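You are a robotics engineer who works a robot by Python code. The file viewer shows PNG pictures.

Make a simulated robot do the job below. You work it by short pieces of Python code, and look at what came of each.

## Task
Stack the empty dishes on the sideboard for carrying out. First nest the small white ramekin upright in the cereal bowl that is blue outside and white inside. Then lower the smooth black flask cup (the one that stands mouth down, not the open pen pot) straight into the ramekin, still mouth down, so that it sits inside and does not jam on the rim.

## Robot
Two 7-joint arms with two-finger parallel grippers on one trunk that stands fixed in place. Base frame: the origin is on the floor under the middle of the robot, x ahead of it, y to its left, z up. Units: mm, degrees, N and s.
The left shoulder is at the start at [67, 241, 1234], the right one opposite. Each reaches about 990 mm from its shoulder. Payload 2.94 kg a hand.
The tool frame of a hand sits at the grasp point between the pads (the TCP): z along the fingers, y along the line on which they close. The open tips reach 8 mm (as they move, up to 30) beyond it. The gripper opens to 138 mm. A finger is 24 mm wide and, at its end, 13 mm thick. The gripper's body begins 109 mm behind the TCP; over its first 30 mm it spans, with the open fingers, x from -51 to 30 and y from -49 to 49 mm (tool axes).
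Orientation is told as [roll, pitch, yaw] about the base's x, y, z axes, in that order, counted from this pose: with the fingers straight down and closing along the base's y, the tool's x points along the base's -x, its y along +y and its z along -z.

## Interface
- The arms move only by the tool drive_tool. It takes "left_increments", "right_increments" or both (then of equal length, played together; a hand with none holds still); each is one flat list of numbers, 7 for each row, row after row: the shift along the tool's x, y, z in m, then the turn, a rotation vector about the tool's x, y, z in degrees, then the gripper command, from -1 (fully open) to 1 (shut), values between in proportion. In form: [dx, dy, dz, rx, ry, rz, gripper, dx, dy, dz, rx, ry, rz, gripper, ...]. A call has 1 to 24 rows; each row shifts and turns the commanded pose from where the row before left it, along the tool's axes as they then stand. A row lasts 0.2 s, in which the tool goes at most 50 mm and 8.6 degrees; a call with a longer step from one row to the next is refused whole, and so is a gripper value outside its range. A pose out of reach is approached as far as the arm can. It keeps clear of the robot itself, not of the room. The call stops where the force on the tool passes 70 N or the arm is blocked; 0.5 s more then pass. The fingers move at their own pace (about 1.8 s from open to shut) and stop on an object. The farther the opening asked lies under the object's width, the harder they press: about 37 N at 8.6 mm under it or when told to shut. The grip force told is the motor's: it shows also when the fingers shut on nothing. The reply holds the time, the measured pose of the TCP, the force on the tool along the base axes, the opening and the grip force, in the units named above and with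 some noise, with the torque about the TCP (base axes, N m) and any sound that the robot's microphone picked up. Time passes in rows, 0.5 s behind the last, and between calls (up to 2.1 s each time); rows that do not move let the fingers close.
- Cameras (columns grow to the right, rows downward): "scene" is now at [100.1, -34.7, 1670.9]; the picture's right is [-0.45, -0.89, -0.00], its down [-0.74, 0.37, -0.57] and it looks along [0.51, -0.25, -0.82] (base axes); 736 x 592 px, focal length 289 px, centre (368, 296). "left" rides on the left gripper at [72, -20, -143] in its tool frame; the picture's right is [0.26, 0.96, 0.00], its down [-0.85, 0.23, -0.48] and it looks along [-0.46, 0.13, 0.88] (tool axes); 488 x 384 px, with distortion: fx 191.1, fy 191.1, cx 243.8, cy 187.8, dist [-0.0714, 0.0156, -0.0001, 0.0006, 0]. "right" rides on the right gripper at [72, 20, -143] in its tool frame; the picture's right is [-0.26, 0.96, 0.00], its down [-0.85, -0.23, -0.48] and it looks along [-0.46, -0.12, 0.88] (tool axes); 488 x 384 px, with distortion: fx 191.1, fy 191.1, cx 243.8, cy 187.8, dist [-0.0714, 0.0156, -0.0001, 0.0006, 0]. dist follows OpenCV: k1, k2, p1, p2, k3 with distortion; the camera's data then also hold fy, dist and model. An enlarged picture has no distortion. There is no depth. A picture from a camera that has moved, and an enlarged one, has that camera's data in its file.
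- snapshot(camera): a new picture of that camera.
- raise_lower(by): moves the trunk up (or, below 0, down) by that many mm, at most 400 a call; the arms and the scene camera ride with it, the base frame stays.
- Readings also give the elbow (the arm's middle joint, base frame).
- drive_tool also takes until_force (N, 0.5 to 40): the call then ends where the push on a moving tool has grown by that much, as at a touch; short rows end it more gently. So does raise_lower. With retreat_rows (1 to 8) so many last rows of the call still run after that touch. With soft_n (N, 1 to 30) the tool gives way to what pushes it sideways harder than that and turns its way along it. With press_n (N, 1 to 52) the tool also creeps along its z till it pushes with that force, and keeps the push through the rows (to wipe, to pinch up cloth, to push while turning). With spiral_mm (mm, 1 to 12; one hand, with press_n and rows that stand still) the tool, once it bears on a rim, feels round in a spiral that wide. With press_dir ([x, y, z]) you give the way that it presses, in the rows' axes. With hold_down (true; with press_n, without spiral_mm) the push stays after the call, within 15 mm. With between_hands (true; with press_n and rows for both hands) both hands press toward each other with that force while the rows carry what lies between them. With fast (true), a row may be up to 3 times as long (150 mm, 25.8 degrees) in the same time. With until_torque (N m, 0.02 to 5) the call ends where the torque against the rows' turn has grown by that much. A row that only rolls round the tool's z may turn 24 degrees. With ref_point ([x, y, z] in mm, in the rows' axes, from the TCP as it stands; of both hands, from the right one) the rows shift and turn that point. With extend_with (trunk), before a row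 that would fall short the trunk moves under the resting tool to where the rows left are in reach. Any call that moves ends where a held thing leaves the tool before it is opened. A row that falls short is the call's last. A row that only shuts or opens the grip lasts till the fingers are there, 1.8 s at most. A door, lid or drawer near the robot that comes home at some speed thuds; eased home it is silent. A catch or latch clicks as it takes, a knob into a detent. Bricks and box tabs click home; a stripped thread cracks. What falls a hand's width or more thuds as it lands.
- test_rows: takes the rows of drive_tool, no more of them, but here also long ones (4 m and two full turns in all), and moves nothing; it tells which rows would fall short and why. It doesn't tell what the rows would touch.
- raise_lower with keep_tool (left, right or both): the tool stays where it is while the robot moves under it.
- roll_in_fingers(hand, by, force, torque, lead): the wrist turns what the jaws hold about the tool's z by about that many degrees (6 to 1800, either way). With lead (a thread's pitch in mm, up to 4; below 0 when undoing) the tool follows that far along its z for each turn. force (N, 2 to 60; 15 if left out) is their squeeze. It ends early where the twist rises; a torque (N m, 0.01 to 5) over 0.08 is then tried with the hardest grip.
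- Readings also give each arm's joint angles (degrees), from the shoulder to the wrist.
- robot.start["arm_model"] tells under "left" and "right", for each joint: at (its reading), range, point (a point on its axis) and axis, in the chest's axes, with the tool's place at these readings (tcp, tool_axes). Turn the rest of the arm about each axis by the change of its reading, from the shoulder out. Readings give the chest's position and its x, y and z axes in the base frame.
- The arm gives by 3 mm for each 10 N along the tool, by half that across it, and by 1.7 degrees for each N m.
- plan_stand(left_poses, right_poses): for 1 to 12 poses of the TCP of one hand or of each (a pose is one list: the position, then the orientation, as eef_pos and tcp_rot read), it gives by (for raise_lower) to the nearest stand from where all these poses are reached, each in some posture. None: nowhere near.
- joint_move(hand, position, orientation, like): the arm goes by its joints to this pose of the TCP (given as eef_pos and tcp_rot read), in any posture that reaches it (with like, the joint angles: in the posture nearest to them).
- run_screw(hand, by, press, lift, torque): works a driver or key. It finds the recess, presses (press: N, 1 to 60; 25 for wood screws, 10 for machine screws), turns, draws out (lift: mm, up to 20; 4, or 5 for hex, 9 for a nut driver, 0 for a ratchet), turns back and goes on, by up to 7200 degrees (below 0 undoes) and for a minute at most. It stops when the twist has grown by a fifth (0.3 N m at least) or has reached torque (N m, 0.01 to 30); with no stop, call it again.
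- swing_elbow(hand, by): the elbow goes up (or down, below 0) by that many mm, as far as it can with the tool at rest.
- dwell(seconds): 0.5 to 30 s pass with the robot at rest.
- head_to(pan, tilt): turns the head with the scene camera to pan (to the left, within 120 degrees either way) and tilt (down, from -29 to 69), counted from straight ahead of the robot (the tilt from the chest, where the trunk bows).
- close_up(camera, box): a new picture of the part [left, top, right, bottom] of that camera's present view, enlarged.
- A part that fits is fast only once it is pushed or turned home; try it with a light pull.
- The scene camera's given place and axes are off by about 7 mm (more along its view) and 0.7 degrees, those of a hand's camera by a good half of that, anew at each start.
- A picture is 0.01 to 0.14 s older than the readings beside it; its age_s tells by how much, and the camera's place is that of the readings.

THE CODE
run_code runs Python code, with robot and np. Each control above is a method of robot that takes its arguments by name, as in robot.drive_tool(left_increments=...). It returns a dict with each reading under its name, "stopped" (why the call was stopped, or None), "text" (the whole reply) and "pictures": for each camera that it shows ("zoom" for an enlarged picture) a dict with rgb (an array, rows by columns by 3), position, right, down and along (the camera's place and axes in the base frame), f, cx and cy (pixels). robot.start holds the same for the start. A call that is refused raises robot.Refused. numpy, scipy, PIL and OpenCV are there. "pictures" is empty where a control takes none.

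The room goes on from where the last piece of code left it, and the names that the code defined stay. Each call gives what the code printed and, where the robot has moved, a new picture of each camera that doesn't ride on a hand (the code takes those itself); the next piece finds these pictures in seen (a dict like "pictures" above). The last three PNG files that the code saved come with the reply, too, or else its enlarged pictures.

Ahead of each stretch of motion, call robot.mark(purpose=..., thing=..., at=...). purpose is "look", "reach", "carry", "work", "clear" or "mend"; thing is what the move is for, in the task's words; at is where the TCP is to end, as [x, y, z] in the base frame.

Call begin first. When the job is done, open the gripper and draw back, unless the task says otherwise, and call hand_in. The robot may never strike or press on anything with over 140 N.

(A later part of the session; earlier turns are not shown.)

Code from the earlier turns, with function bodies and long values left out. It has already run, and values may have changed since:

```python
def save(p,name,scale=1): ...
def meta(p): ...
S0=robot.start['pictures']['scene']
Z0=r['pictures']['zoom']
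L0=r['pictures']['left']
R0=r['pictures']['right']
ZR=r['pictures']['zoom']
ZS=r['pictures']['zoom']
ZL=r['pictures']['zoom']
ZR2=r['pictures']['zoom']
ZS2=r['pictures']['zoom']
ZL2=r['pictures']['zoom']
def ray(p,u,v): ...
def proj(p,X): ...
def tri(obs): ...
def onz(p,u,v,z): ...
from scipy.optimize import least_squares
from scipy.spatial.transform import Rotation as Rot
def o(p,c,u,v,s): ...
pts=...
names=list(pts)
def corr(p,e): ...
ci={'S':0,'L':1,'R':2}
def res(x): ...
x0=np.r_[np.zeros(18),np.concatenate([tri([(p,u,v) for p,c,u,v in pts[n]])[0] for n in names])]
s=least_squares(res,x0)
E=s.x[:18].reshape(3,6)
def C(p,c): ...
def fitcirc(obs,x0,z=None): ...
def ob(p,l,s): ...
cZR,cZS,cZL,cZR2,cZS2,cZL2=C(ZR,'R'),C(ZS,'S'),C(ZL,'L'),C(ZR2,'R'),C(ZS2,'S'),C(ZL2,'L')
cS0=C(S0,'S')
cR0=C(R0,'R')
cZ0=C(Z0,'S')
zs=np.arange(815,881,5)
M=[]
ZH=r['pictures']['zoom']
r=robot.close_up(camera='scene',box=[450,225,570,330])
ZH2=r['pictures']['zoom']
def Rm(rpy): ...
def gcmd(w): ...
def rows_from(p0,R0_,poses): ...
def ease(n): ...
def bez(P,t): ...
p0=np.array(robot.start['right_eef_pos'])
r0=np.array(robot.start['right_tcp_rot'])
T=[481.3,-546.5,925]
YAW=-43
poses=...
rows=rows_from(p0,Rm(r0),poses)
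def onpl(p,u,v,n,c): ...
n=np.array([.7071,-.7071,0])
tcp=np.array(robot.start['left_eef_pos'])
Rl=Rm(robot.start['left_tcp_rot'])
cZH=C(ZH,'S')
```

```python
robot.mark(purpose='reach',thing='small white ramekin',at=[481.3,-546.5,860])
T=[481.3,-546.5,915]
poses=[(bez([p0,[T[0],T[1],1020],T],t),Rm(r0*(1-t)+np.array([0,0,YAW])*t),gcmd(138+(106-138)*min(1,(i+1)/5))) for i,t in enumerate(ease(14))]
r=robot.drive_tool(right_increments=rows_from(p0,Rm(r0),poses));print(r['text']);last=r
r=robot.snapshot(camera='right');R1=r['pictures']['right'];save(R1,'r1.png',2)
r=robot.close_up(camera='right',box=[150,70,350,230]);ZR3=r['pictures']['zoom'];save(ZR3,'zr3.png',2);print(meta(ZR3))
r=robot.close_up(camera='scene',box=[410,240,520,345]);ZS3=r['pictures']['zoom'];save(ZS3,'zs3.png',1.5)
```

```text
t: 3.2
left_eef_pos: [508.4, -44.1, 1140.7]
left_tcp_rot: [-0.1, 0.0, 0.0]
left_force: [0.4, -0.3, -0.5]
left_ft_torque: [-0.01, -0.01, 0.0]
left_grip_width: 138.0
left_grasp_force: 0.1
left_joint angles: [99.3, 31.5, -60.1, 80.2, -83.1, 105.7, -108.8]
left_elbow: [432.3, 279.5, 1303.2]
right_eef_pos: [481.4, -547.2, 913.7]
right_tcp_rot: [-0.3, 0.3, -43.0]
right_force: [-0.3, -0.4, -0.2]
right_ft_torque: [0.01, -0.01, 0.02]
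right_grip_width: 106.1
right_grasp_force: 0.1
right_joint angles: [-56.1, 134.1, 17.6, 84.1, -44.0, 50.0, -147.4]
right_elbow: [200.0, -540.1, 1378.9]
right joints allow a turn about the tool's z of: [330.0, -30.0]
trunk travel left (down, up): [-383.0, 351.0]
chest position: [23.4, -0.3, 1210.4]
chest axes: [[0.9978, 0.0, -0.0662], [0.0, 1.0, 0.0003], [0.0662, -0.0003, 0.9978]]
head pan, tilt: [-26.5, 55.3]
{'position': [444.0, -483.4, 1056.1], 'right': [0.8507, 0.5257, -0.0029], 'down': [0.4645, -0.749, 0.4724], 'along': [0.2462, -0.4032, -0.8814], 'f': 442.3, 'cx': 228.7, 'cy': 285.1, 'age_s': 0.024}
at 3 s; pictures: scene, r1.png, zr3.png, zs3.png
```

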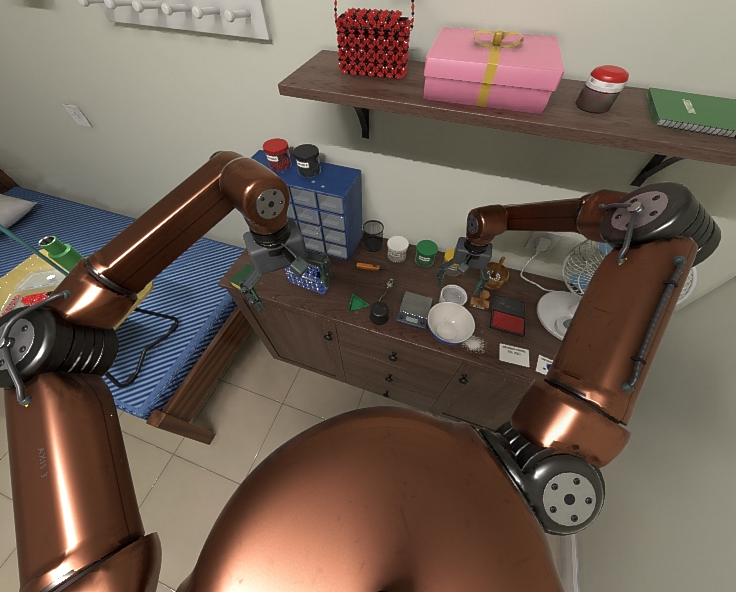

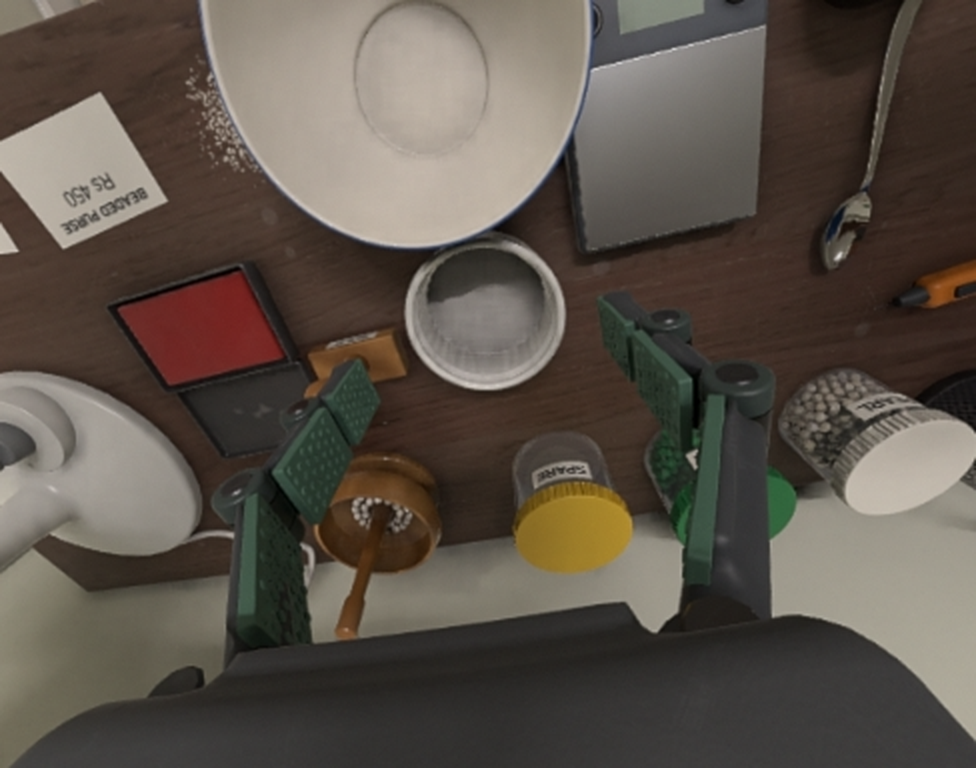

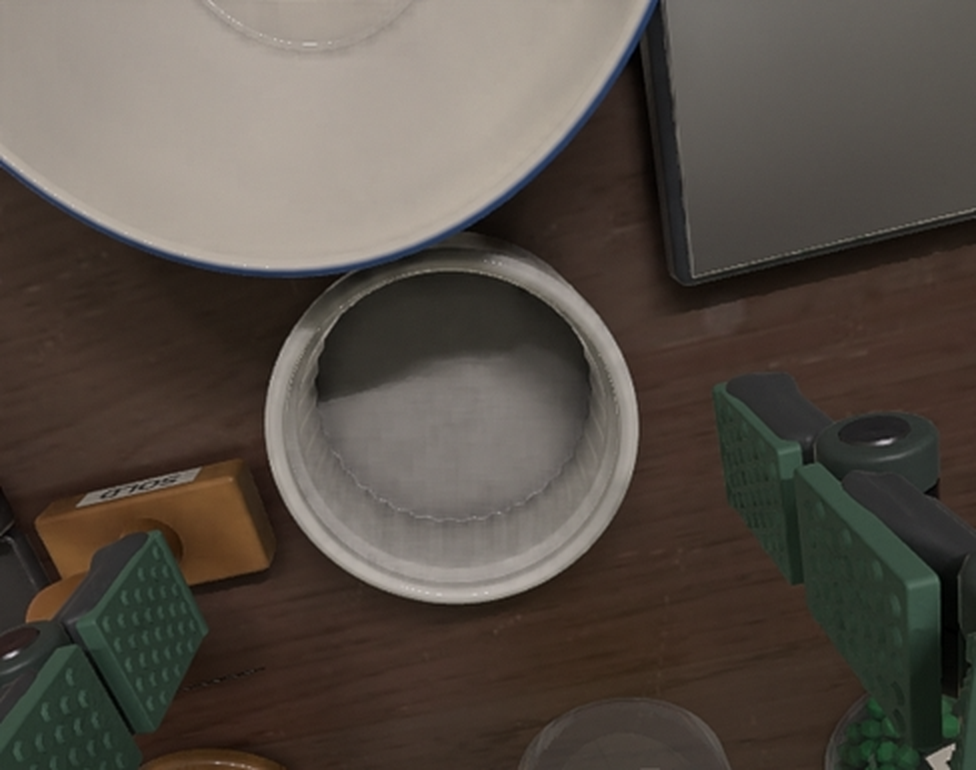

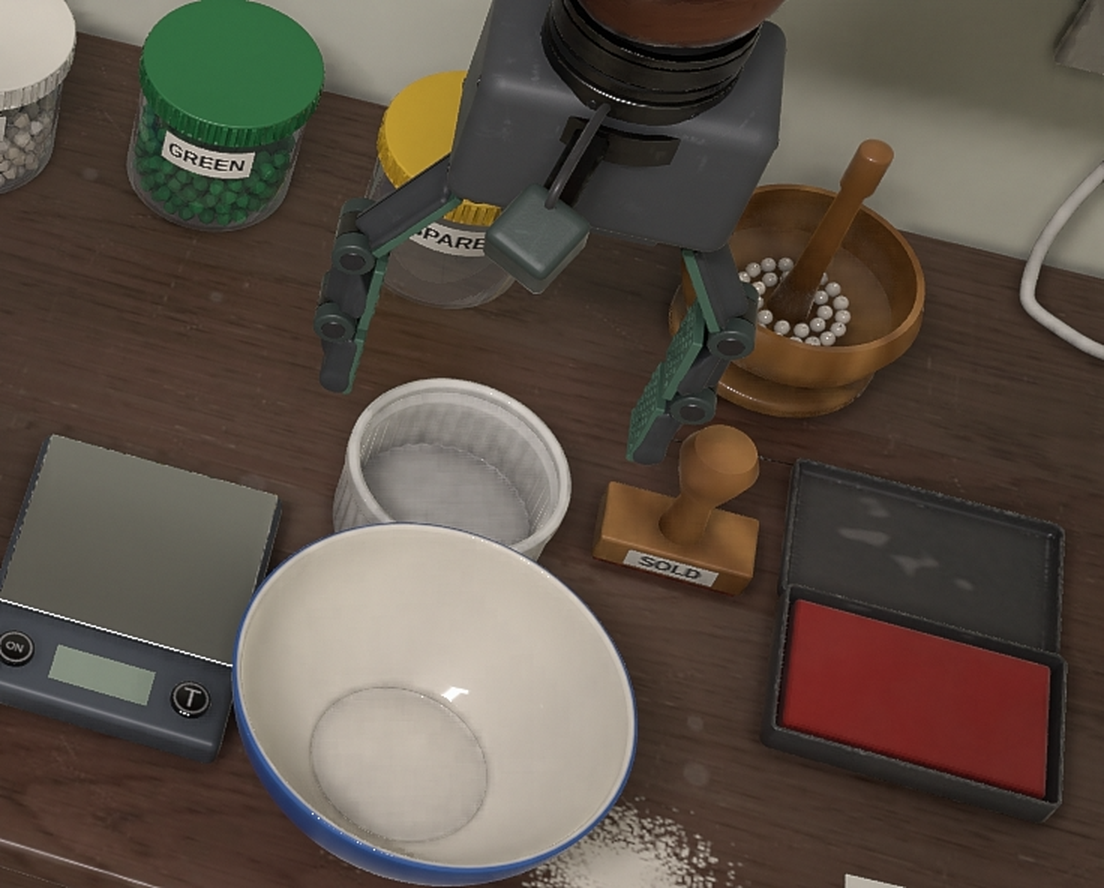

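```python
def corr(p,e):
    q=dict(p); A=np.array([p['right'],p['down'],p['along']]).T
    q['position']=np.array(p['position'])+A@e[:3]
    B=A@Rot.from_rotvec(np.radians(e[3:6])).as_matrix()
    q['right'],q['down'],q['along']=B.T
    return q
pts['br']+=[o(ZR3,'R',692,278,2)];pts['bl']+=[o(R1,'R',756,213,2)];pts['fl']+=[o(R1,'R',765,27,2)]
pts['t3']+=[o(R1,'R',269,216,2)];pts['t4']+=[o(R1,'R',293,249,2)]
p1=np.array(last['right_eef_pos']);R1m=Rm(last['right_tcp_rot'])
tipobs=[((1,1),o(ZR3,'R',715,388,2)),((-1,1),o(ZR3,'R',723,493,2)),((1,-1),o(ZR3,'R',160,532,2)),((-1,-1),o(ZR3,'R',207,631,2)),((1,1),o(ZS3,'S',351,391,1.5)),((1,-1),o(ZS3,'S',628,457,1.5))]
def res2(x):
    out=list(res(x[:-3]));hw,hy,zt=x[-3:]
    for (sx,sy),(p,c,u,v) in tipobs:
        X=p1+R1m@np.array([sx*hw,sy*hy,zt]);q=corr(p,x[:18].reshape(3,6)[ci[c]]);d=np.linalg.norm(X-q['position'])
        out+=list((proj(q,X)[0]-[u,v])/p['f']*d/(0.4 if c=='R' else 1))
    out+=[(hy-53.05)/.5,(hw-11.5)/1]
    return np.array(out)
s=least_squares(res2,np.r_[x0,12,53,18]);E=s.x[:18].reshape(3,6);print(np.round(E,2),s.cost,s.x[-3:])
for n_,X in zip(names,s.x[18:-3].reshape(-1,3)):print(n_,np.round(X,1))
cZR,cZS,cZL,cZR2,cZS2,cZL2,cZR3,cZS3,cR1=C(ZR,'R'),C(ZS,'S'),C(ZL,'L'),C(ZR2,'R'),C(ZS2,'S'),C(ZL2,'L'),C(ZR3,'R'),C(ZS3,'S'),C(R1,'R')
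ro=ob(cZR3,[(265,420),(455,604),(639,425),(320,550),(585,550),(320,297),(580,292)],2)
print('ram out',fitcirc(ro+ob(cZR,[(319,570),(440,676),(549,590),(350,640),(520,645),(345,517)],2)+ob(cZS,[(383,220),(515,116),(690,240),(620,150),(420,150),(410,298)],1.5)+ob(cZL,[(80,390),(146,320),(135,250),(0,365)],2),[500,-540,45,850]),fitcirc(ro,[480,-546,45],z=853.5))
print('ram floor',fitcirc(ob(cZR3,[(316,390),(352,480),(450,520),(550,485),(590,400)],2),[480,-546,45],z=816))
bo=ob(cZR3,[(0,160),(130,240),(290,272),(450,232),(560,147),(650,5)],2)+ob(cR1,[(204,5),(592,10)],2)
print('bowl rim',fitcirc(bo+ob(cZR,[(353,335),(570,140),(788,340),(575,540),(420,191),(722,195),(420,486),(725,486)],2)+ob(cZS,[(230,520),(460,320),(785,600),(530,800),(300,370),(330,714)],1.5)+ob(cZL,[(365,80),(230,253),(60,190),(330,210)],2),[430,-480,80,880]),fitcirc(bo,[390,-464,73],z=879))
print('bowl floor',fitcirc(ob(cR1,[(355,75),(420,1),(489,80),(425,155)],2)+ob(cZR,[(484,287),(575,202),(668,287),(577,373)],2)+ob(cZS,[(331,640),(440,547),(579,670),(470,764)],1.5)+ob(cZL,[(188,10),(230,95),(330,160)],2),[430,-480,40,820]))
print('cup bottom',fitcirc(ob(cZR2,[(414,300),(450,238),(545,203),(610,226)],2)+ob(cZS2,[(133,560),(170,645),(280,689),(380,645),(414,570)],1.5)+ob(cZL2,[(510,184),(640,232),(725,335),(744,425),(700,535)],2),[520,-280,30,805]))
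print('stamp knob',tri([(cZR,168/2,548/2),(cZS3,719/1.5,462/1.5)]))
```

```text
[[-1.33 -0.25 -6.03  0.08 -0.51 -0.2 ]
 [ 0.78  1.25  0.87 -0.    0.05  0.01]
 [ 1.74  1.85  2.3  -0.11 -0.02  0.39]] 35.57992086417739 [11.14311545 53.44150723 13.48476616]
on [ 503.4 -351.9  823.5]
fl [ 526.4 -357.2  823.3]
bl [ 588.1 -418.9  823.6]
br [ 518.8 -488.4  823.1]
T [ 452.3 -403.7  822.5]
cup1 [ 537.2 -302.6  859.2]
cup2 [ 557.  -285.2  859.6]
t1 [ 508.1 -245.2  804.4]
t2 [ 596.8 -225.7  804.2]
t3 [ 341.5 -573.5  805. ]
t4 [ 360.5 -587.3  804. ]
g [ 598.4 -277.6  815. ]
knob [ 437.1 -293.5  662.2]
ram out (array([ 485.3, -549. ,   45.5,  848.4]), np.float64(0.74)) (array([ 484. , -548.1,   44.7]), np.float64(0.18))
ram floor (array([ 484.3, -548.6,   38.1]), np.float64(0.36))
bowl rim (array([ 395. , -465.7,   73.8,  873.5]), np.float64(0.56)) (array([ 396.9, -466.6,   71.6]), np.float64(0.13))
bowl floor (array([ 394.9, -465. ,   34.5,  813.6]), np.float64(0.54))
cup bottom (array([ 546.6, -289.7,   34.6,  804.5]), np.float64(0.36))
stamp knob (array([ 431.1, -630.2,  870.2]), [0.0, 0.0])
at 3 s; pictures: none, as the robot has not moved
```

```python
r=robot.close_up(camera='scene',box=[432,262,482,310]);ZS4=r['pictures']['zoom'];save(ZS4,'zs4.png',2);print(meta(ZS4))
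print(np.round(s.fun,1))
r=robot.close_up(camera='right',box=[285,135,355,195]);ZR4=r['pictures']['zoom'];save(ZR4,'zr4.png',2);print(meta(ZR4))
r=robot.close_up(camera='right',box=[135,170,205,230]);ZR5=r['pictures']['zoom'];save(ZR5,'zr5.png',2);print(meta(ZR5))
```

```text
{'position': [100.6, -34.7, 1669.9], 'right': [-0.4464, -0.8948, -0.0001], 'down': [-0.7362, 0.3674, -0.5683], 'along': [0.5086, -0.2536, -0.8228], 'f': 3566.5, 'cx': -729.7, 'cy': 419.3, 'age_s': 0.047}
[-0.1  0.  -0.1 -0.3  0.1 -0.2 -1.1 -0.6 -0.9 -0.5 -0.2 -0.2  0.4 -0.2
  0.4  0.  -0.2 -0.4  0.2  0.  -0.8  0.  -1.6 -0.6 -0.4 -0.6 -0.2  0.
  1.  -1.   0.2 -0.6  0.3 -0.2 -0.1  0.5 -0.3  0.6 -0.1 -0.   0.4 -0.1
  0.9  0.6 -0.1  0.7  0.3 -0.3  0.1  0.6 -0.6  0.6  0.1  0.4  0.4 -0.9
  0.8 -0.7 -0.7  0.9  1.1  0.8  1.3 -1.   2.  -0.9 -1.2  0.  -2.1  2.5
 -0.1  0.2 -0.2  0.1  0.3  1.3  0.3  1.4 -0.2  0.  -0.3 -0.1 -1.2  0.2
 -1.1 -0.5  0.3  0.5  0.3 -0.   0.2  0.   0.7  0.7  0.9 -0.4 -0.1  1.6
  0.3 -0.8  0.5 -0.6  0.3 -1.8 -0.6  2.2  1.9  0.3  0.6 -0.1 -2.1  0.5
  0.4  0.4 -0.9  0.8 -0.4]
{'position': [444.0, -483.4, 1056.1], 'right': [0.8507, 0.5257, -0.0029], 'down': [0.4645, -0.749, 0.4724], 'along': [0.2462, -0.4032, -0.8814], 'f': 1194.8, 'cx': -242.9, 'cy': 339.2, 'age_s': 0.024}
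{'position': [444.0, -483.4, 1056.1], 'right': [0.8507, 0.5257, -0.0029], 'down': [0.4645, -0.749, 0.4724], 'along': [0.2462, -0.4032, -0.8814], 'f': 1196.6, 'cx': 715.9, 'cy': 113.9, 'age_s': 0.024}
at 3 s; pictures: zs4.png, zr4.png, zr5.png
```

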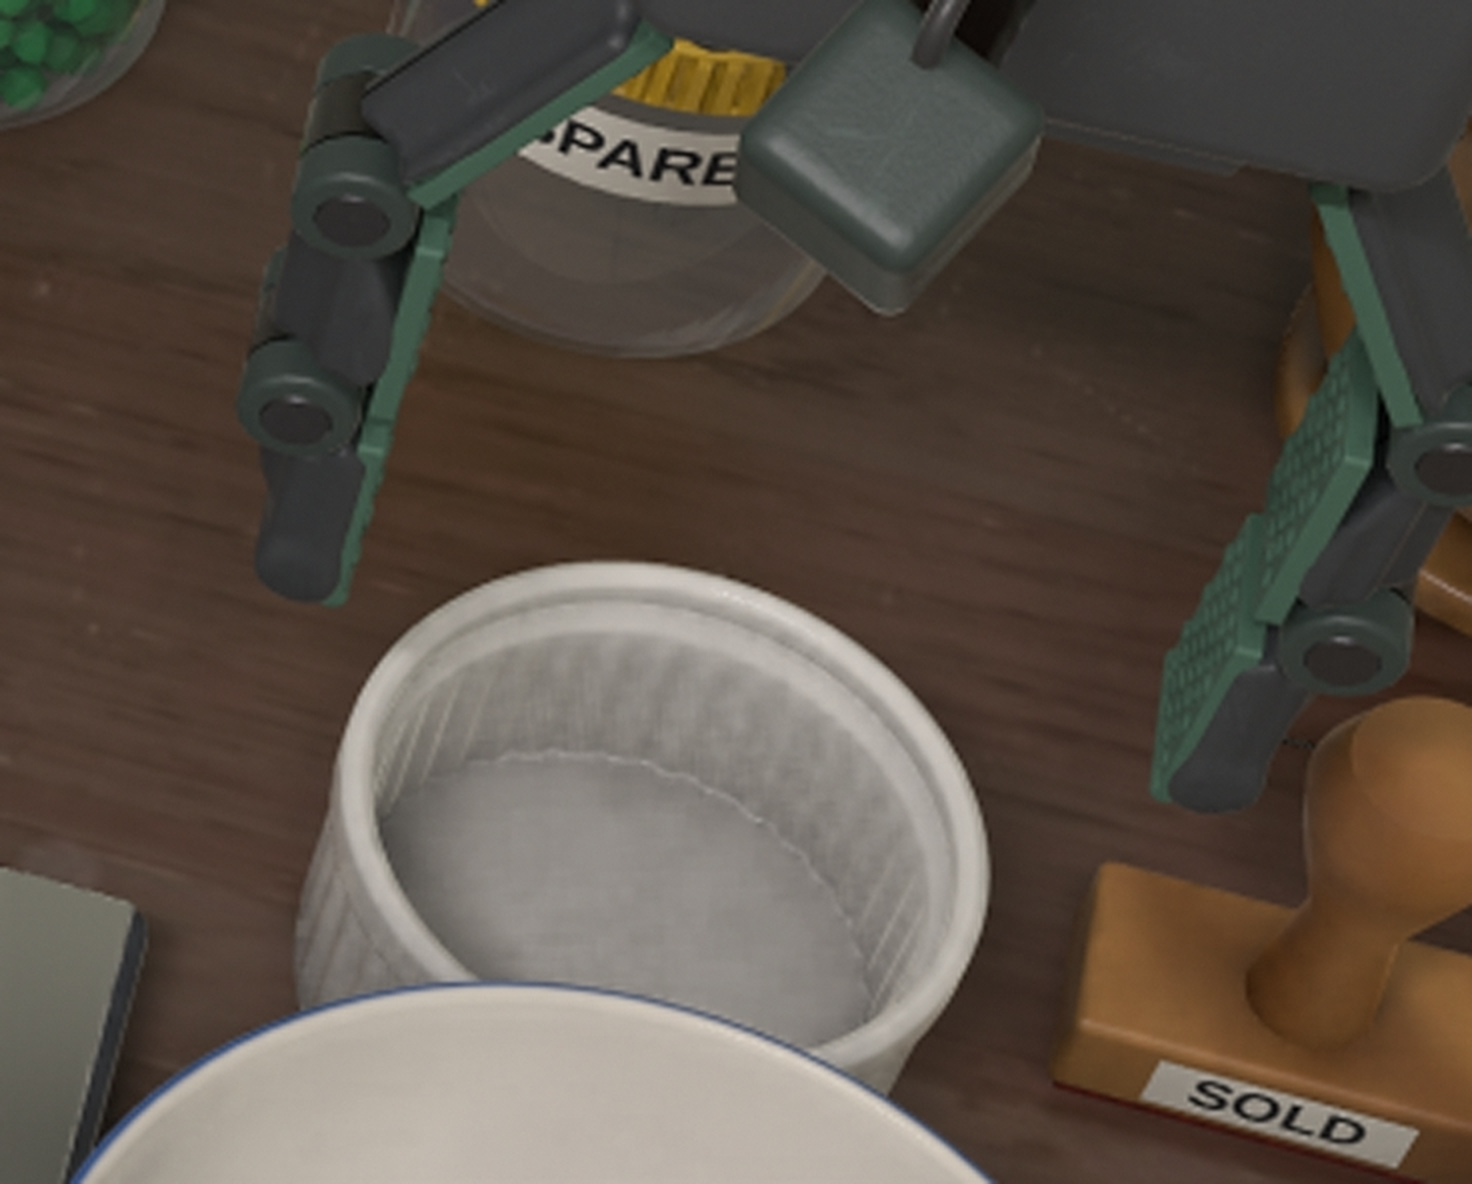

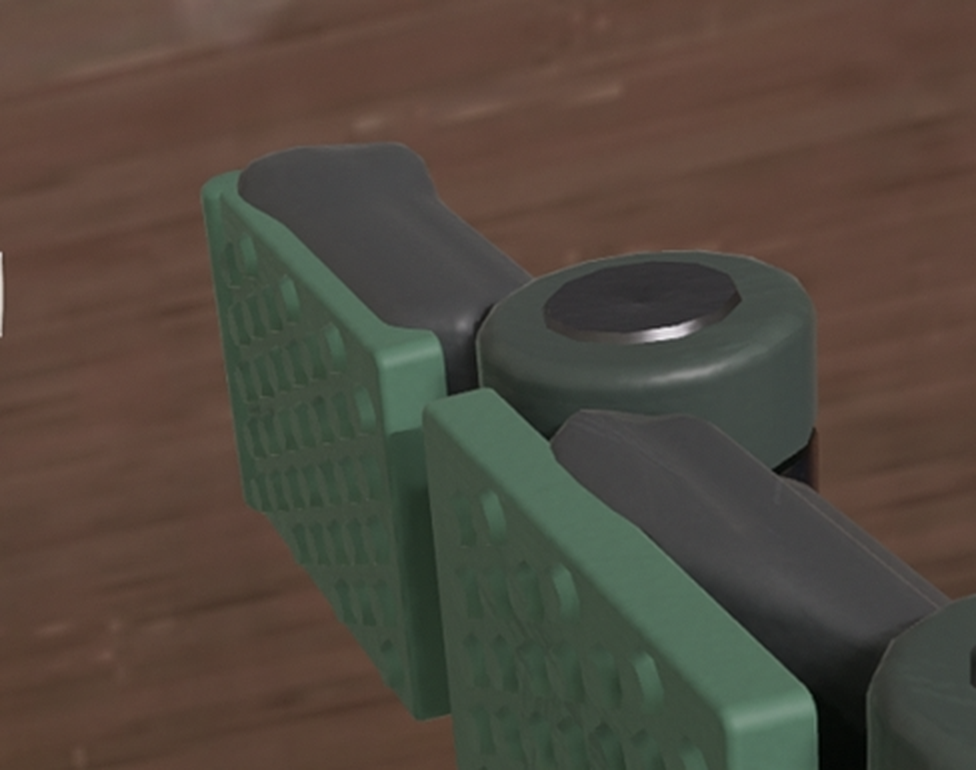

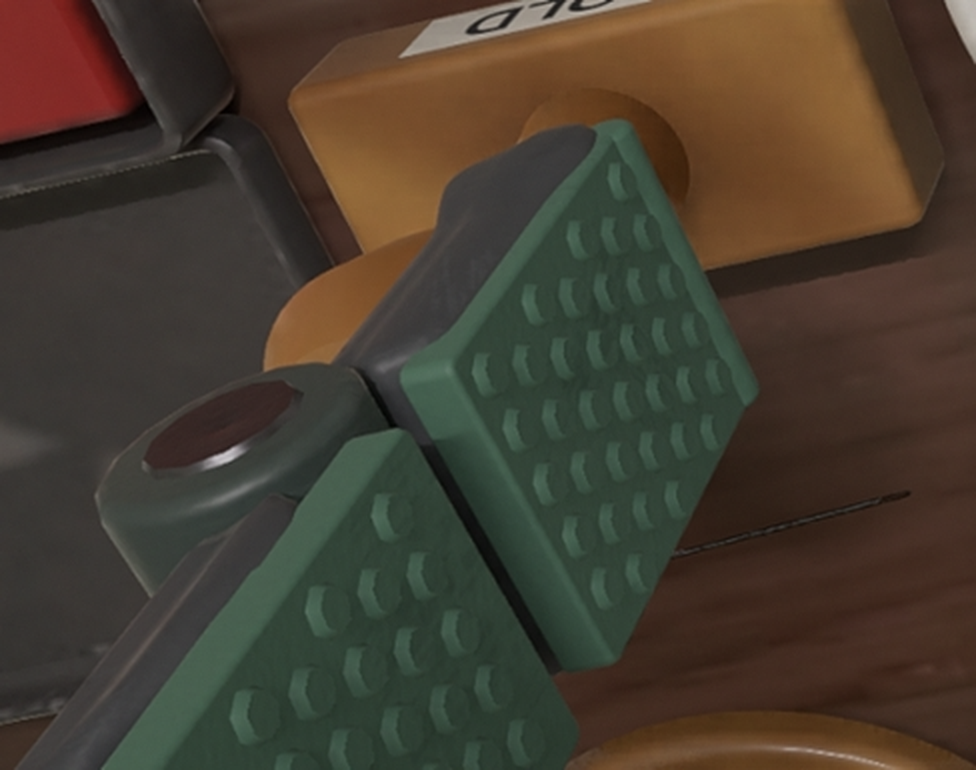

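```python
pts['br']+=[o(ZS4,'S',134,906,2)]
pts['k2a']=[o(ZS4,'S',295,417,2),o(ZR4,'R',642,298,2)]
pts['k2b']=[o(ZS4,'S',1342,658,2),o(ZR5,'R',221,425,2)]
pts['lab']=[o(ZS4,'S',1419,1132,2),o(ZR5,'R',401,57,2),o(ZR,'R',179,432,2)]
tipobs=[((1,1),o(ZR4,'R',202,186,2)),((-1,1),o(ZR4,'R',243,503,2)),((1,-1),o(ZR5,'R',630,119,2)),((-1,-1),o(ZR5,'R',761,392,2)),((1,1),o(ZS4,'S',345,606,2)),((1,-1),o(ZS4,'S',1150,798,2))]
second=[id(x) for x in(ZR3,R1,ZS3,ZS4,ZR4,ZR5)]
def cam(p,c,x):
    q=corr(p,x[:18].reshape(3,6)[ci[c]])
    N=x[18:48].reshape(5,6); k=ci[c] if id(p) not in second else (3 if c=='S' else 4)
    return corr(q,N[k])
names=list(pts)
def OB(p,c,l,s_): return [o(p,c,u,v,s_) for u,v in l]
circ={'ram':OB(ZR3,'R',[(265,420),(455,604),(639,425),(320,550),(585,550),(320,297),(580,292)],2)+OB(ZR,'R',[(319,570),(440,676),(549,590),(350,640),(520,645)],2)+OB(ZS4,'S',[(620,562),(990,880),(385,657),(860,645),(960,770),(480,590)],2),
'bowl':OB(ZR3,'R',[(0,160),(130,240),(290,272),(450,232),(560,147),(650,5)],2)+OB(R1,'R',[(204,5),(592,10)],2)+OB(ZR,'R',[(353,335),(570,140),(788,340),(575,540),(420,191),(722,195),(420,486),(725,486)],2)+OB(ZS,'S',[(230,520),(460,320),(785,600),(530,800),(300,370),(330,714)],1.5)+OB(ZL,'L',[(365,80),(230,253),(60,190),(330,210)],2),
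'bfloor':OB(R1,'R',[(355,75),(420,1),(489,80),(425,155)],2)+OB(ZR,'R',[(484,287),(575,202),(668,287),(577,373)],2)+OB(ZS,'S',[(331,640),(440,547),(579,670),(470,764)],1.5)+OB(ZL,'L',[(188,10),(230,95),(330,160)],2),
'cupb':OB(ZR2,'R',[(414,300),(450,238),(545,203),(610,226)],2)+OB(ZS2,'S',[(133,560),(170,645),(280,689),(380,645),(414,570)],1.5)+OB(ZL2,'L',[(510,184),(640,232),(725,335),(744,425),(700,535)],2)}
def res3(x):
    cache={}
    def cm(p,c):
        if id(p) not in cache: cache[id(p)]=cam(p,c,x)
        return cache[id(p)]
    E=x[:18].reshape(3,6);N=x[18:48].reshape(5,6);hw,hy,zt=x[48:51];Cc=x[51:67].reshape(4,4);P=x[67:].reshape(-1,3);out=[]
    for n_,X in zip(names,P):
        for p,c,u,v in pts[n_]:
            q=cm(p,c); d=np.linalg.norm(X-q['position'])
            out+=list((proj(q,X)[0]-[u,v])/p['f']*d/(0.35 if (n_!='knob' and p is not R1) else 1.0))
    for (sx,sy),(p,c,u,v) in tipobs:
        X=p1+R1m@np.array([sx*hw,sy*hy,zt]);q=cm(p,c);d=np.linalg.norm(X-q['position'])
        out+=list((proj(q,X)[0]-[u,v])/p['f']*d/(0.4 if c=='R' else .6))
    for k,cc in zip(circ,Cc):
        out+=[(np.linalg.norm(onz(cm(p,c),u,v,cc[3])[:2]-cc[:2])-cc[2])/.5 for p,c,u,v in circ[k]]
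    out+=list(E[0,:3]/[4,4,7])+list(E[0,3:]/.45)+list(E[1,:3]/[2.2,2.2,4])+list(E[1,3:]/.25)+list(E[2,:3]/[2.2,2.2,4])+list(E[2,3:]/.25)
    out+=list((N/[.3,.3,.3,.06,.06,.06]).ravel())
    D=dict(zip(names,P))
    out+=[(D['t1'][2]-D[k][2])/.7 for k in('t2','t3','t4')]+[(D['fl'][2]-D[k][2])/.5 for k in('bl','br')]+[(hy-53.4)/.5,(hw-11.5)/1]
    return np.array(out)
x1=np.r_[np.zeros(48),11.5,53.4,15,484,-548,45,850,394,-465,73,875,394,-465,34,815,545,-290,34,806,np.concatenate([tri([(p,u,v) for p,c,u,v in pts[n_]])[0] for n_ in names])]
s3=least_squares(res3,x1,loss='soft_l1');X3=s3.x;E=X3[:18].reshape(3,6)
print(s3.cost,np.round(E,2),np.round(X3[18:48].reshape(5,6),2),X3[48:51].round(1),dict(zip(circ,X3[51:67].reshape(4,4).round(1))),sep='\n')
for n_,X in zip(names,X3[67:].reshape(-1,3)):print(n_,np.round(X,1), (R1m.T@(X-p1)).round(1) if n_[:2]=='k2' else '')
print(np.round(s3.fun,1))
```

```text
37.24539511989318
[[-3.56  2.38 -4.13  0.16 -0.31 -0.52]
 [ 1.34  0.3   2.05  0.29 -0.07 -0.19]
 [ 1.17  1.68  1.09 -0.07  0.03  0.11]]
[[-0.04  0.01 -0.04 -0.01 -0.01  0.01]
 [ 0.02  0.01  0.01  0.01 -0.   -0.01]
 [-0.1   0.09  0.04 -0.02 -0.02  0.03]
 [ 0.02 -0.    0.03  0.01  0.   -0.02]
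 [ 0.12 -0.07 -0.03  0.02  0.02 -0.02]]
[12.  53.5 13.3]
{'ram': array([ 483.3, -547.8,   44.9,  853.2]), 'bowl': array([ 394. , -465.8,   73.7,  875.2]), 'bfloor': array([ 393.8, -465.2,   34.4,  816.1]), 'cupb': array([ 544.1, -289.9,   34.5,  806.3])}
on [ 501.3 -352.   825.5] 
fl [ 524.1 -357.   825.6] 
bl [ 585.8 -418.5  825.7] 
br [ 517.  -487.9  825.7] 
T [ 450.6 -403.5  825.1] 
cup1 [ 534.9 -302.6  860.7] 
cup2 [ 554.6 -285.2  861.1] 
t1 [ 505.6 -245.8  806.2] 
t2 [ 593.7 -225.9  806.1] 
t3 [ 341.1 -573.8  806.5] 
t4 [ 360.  -588.3  806. ] 
g [ 595.4 -277.6  817.1] 
knob [ 434.6 -294.6  665.4] 
k2a [ 517.6 -488.9  937.4] [ 13.5  67.2 -24. ]
k2b [ 425.9 -585.9  939.1] [ 14.3 -66.3 -25. ]
lab [ 407.1 -631.2  822.8] 
[-0.   0.1  0.2 -0.4  0.4 -0.2 -0.4 -0.5 -1.  -0.8 -0.2 -0.3  0.4 -0.1
  0.5 -0.4  0.1 -0.2 -0.1  0.1 -0.6  0.5 -1.2 -0.7 -0.3 -0.4 -0.   0.1
  0.3 -0.4  0.1  0.   0.3 -1.1  0.5 -0.3 -0.1  0.5 -0.   0.3  0.1 -0.1
  0.4 -0.2  1.3  0.3 -0.1  0.7  0.2 -0.1  0.3  0.5 -0.3  0.4 -0.   0.3
  0.4 -1.2  1.3 -0.7  0.2  1.1  0.4  1.8  0.6  0.1  0.7 -0.3  0.1 -0.3
 -1.4  2.3 -0.1  0.2 -0.1  0.1  0.2  1.3  0.4  1.6 -0.1  0.   0.2  0.7
  0.4  0.4 -0.2  0.2 -0.1  0.3 -0.7 -0.9 -0.1 -0.1 -0.4 -0.9 -0.4 -0.3
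  0.3 -0.2  0.3  0.2  0.4  0.  -0.3  0.1  0.4 -0.7  0.2  1.  -0.1  0.2
 -0.   0.1  0.6 -0.2  0.4 -0.1 -0.6 -2.2  0.7 -0.   0.1  0.2 -1.8 -0.4
  0.3  0.   0.   0.7  0.9  0.1 -0.6  0.4 -2.3  0.6 -0.3 -1.1  0.3  2.4
  0.3  0.8 -1.3 -0.9 -0.6  0.8  0.4 -1.8 -0.2 -0.7  0.9 -0.2  1.6 -0.4
  0.4 -1.6  0.5 -0.2  0.2  0.3 -0.2  0.5  0.7 -0.5 -2.1 -0.4  0.3 -0.9
  0.3  0.2 -0.7 -0.4 -1.2  0.3 -0.8  0.6  0.6 -0.2  0.8  0.3  0.7 -0.9
  0.6 -0.6  0.4 -0.7 -1.2  0.6  0.1  0.5  1.2 -0.3 -0.8  0.5  0.8  0.3
 -0.3  0.1  0.4 -0.1  0.  -0.1 -0.1 -0.1  0.2  0.1  0.   0.   0.2 -0.1
 -0.1 -0.3  0.3  0.1 -0.4 -0.3  0.4  0.1 -0.   0.1  0.2  0.  -0.3  0.4
 -0.2 -0.1  0.3  0.4 -0.3  0.2 -0.4  0.3 -0.2 -0.2  0.2  0.5]
at 3 s; pictures: none, as the robot has not moved
```

```python
def cur(): return np.array(last['right_eef_pos'],float),np.array(last['right_tcp_rot'],float)
def show(r):
    print({k:r[k] for k in r if k.startswith('right') or k in('stopped','t','sound')})
    extra=[l for l in r['text'].split('\n') if not l.startswith(('left','right_','chest','head','trunk','t:'))]; print(extra)
p,a=cur();G=np.array([483.3,-547.8,855.5]);A=np.array([0,0,YAW])
robot.mark(purpose='reach',thing='small white ramekin',at=G.tolist())
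poses=[(p+(G-p)*t,Rm(a+(A-a)*t),gcmd(101)) for t in ease(6)]
poses+=[(G,Rm(A),gcmd(101)),(G,Rm(A),gcmd(83)),(G,Rm(A),gcmd(83))]
last=robot.drive_tool(right_increments=rows_from(p,Rm(a),poses));show(last)
r=robot.close_up(camera='right',box=[150,90,350,250]);ZR6=r['pictures']['zoom'];save(ZR6,'zr6.png',2)
r=robot.close_up(camera='scene',box=[425,265,490,325]);ZS6=r['pictures']['zoom'];save(ZS6,'zs6.png',1.5)
```

```text
{'stopped': None, 't': 5.7, 'right_eef_pos': [489.6, -540.6, 869.2], 'right_tcp_rot': [3.5, -0.4, -42.8], 'right_force': [1.2, 5.2, 25.5], 'right_mean force': [2.81, 6.62, 21.67], 'right_ft_torque': [1.1, -0.9, 0.03], 'right_grip_width': 85.1, 'right_grasp_force': 8.2, 'right_joint angles': [-65.6, 135.8, 20.4, 82.9, -37.2, 41.3, -153.2], 'right_elbow': [219.6, -539.2, 1355.0], "right joints allow a turn about the tool's z of": [330.0, -20.0]}
["right joints allow a turn about the tool's z of: [330.0, -20.0]"]
at 6 s; pictures: scene, zr6.png, zs6.png
```

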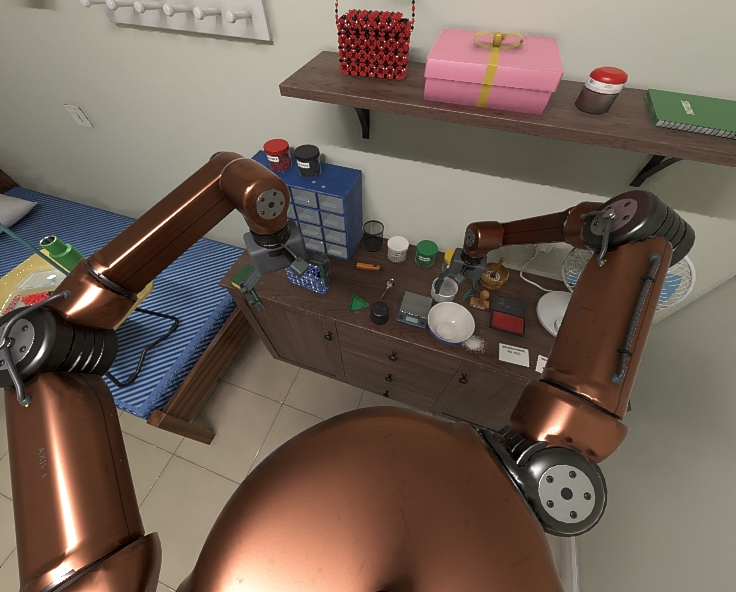

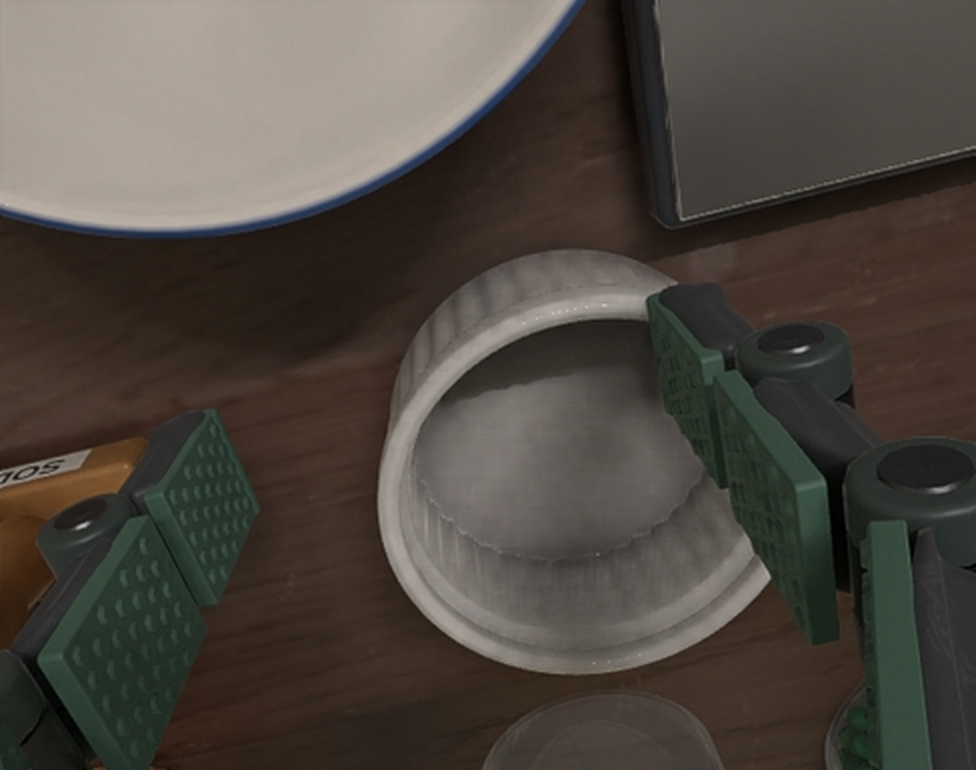

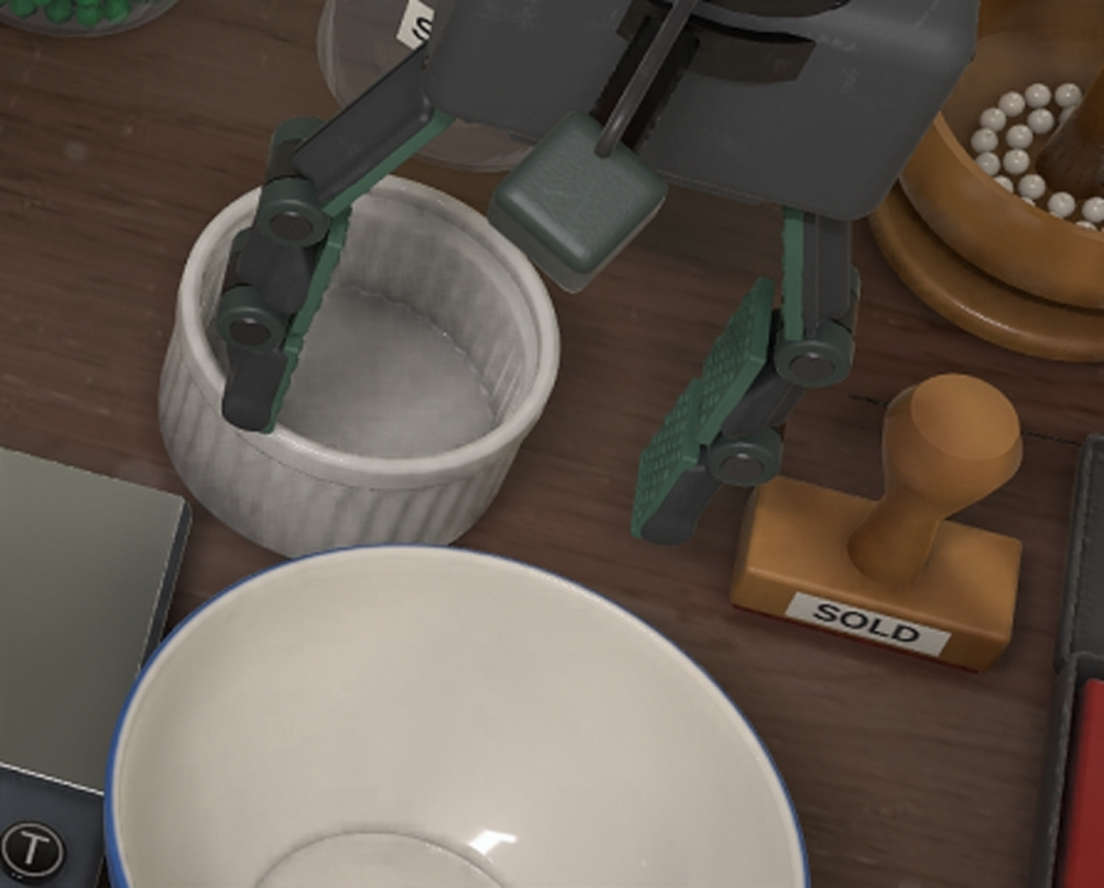

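```python
print(last['text'])
AM=robot.start['arm_model']['right']
def fk(q,rd):
    R=np.eye(3);t=np.zeros(3)
    for qi,q0,pt,ax in zip(q,AM['at'],AM['point'],AM['axis']):
        Ri=Rot.from_rotvec(np.radians(qi-q0)*np.array(ax)/np.linalg.norm(ax)).as_matrix();pt=np.array(pt)
        t=t+R@(pt-Ri@pt);R=R@Ri
    Cx=np.array(rd['chest axes']).T
    P=Cx@(R@np.array(AM['tcp'])+t)+np.array(rd['chest position']);Rt=Cx@R@np.array(AM['tool_axes']).T
    return P.round(1),Rot.from_matrix(Rt@np.diag([-1,1,-1.])).as_euler('xyz',degrees=True).round(1)
print(fk(robot.start['right_joint angles'],robot.start))
print(fk([-56.1,134.1,17.6,84.1,-44.0,50.0,-147.4],{'chest position':[23.4,-0.3,1210.4],'chest axes':[[0.9978,0.0,-0.0662],[0.0,1.0,0.0003],[0.0662,-0.0003,0.9978]]}))
print(fk(last['right_joint angles'],last))
def C(p,c): return corr(p,E[ci[c]])
cZR6,cZS6=C(ZR6,'R'),C(ZS6,'S')
a_=ob(cZR6,[(378,500),(410,597),(490,656),(580,674),(690,648),(765,585)],2);b_=ob(cZS6,[(178,305),(215,217),(400,178),(500,232),(560,345),(530,425)],1.5)
print(fitcirc(a_+b_,[520,-540,45,853]),fitcirc(a_,[520,-540,45],z=853),fitcirc(b_,[520,-540,45],z=853))
print('stamp label corner now',onz(cZS6,950/1.5,635/1.5,822.8).round(1))
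print('bowl',fitcirc(ob(cZR6,[(0,207),(170,231),(330,200),(470,115),(572,5)],2),[394,-465,73],z=875.2))
print('scale corner',onz(cZR6,681/2,220/2,825.7).round(1))
print(robot.test_rows(right_increments=[0,0,0,0,0,0,gcmd(83)])['text'])
print(robot.test_rows(right_increments=[0,0,0.01,0,0,0,gcmd(83)]*3)['text'])
r=robot.snapshot(camera='left');save(r['pictures']['left'],'l.png',2)
r=robot.close_up(camera='scene',box=[420,170,720,350]);save(r['pictures']['zoom'],'zs7.png',1.5)
r=robot.snapshot(camera='right');save(r['pictures']['right'],'r.png',2)
```

```text
t: 5.7
left_eef_pos: [507.8, -41.5, 1140.1]
left_tcp_rot: [-0.2, 0.0, 0.0]
left_force: [0.5, 0.8, 0.4]
left_mean force: [-0.04, 0.07, -0.19]
left_ft_torque: [0.02, -0.01, 0.02]
left_grip_width: 138.0
left_grasp_force: 0.1
left_joint angles: [99.2, 31.5, -60.1, 80.3, -83.1, 105.6, -108.7]
left_elbow: [432.6, 280.1, 1302.7]
right_eef_pos: [489.6, -540.6, 869.2]
right_tcp_rot: [3.5, -0.4, -42.8]
right_force: [1.2, 5.2, 25.5]
right_mean force: [2.81, 6.62, 21.67]
right_ft_torque: [1.1, -0.9, 0.03]
right_grip_width: 85.1
right_grasp_force: 8.2
right_joint angles: [-65.6, 135.8, 20.4, 82.9, -37.2, 41.3, -153.2]
right_elbow: [219.6, -539.2, 1355.0]
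right joints allow a turn about the tool's z of: [330.0, -20.0]
trunk travel left (down, up): [-383.0, 351.0]
chest position: [21.8, 1.5, 1212.0]
chest axes: [[0.9979, -0.0002, -0.0645], [0.0001, 1.0, -0.0016], [0.0645, 0.0016, 0.9979]]
head pan, tilt: [-26.5, 55.3]
(array([ 288.2, -420.4, 1135.5]), array([-0. ,  0.1,  0.1]))
(array([ 480.3, -546.3,  913.1]), array([ -0.3,   0.3, -43. ]))
(array([ 489.1, -541. ,  869.4]), array([  3.5,  -0.5, -42.8]))
(array([ 529.2, -543.6,   45.7,  848.1]), np.float64(0.83)) (array([ 525.5, -540.6,   45. ]), np.float64(0.4)) (array([ 527.8, -541.2,   45.2]), np.float64(0.27))
stamp label corner now [ 406.7 -630.4  822.8]
bowl (array([ 391.9, -465.4,   72.9]), np.float64(0.08))
scale corner [ 514.6 -487.   825.7]
every row is in reach
every row is in reach
at 6 s; pictures: scene, l.png, zs7.png, r.png
```

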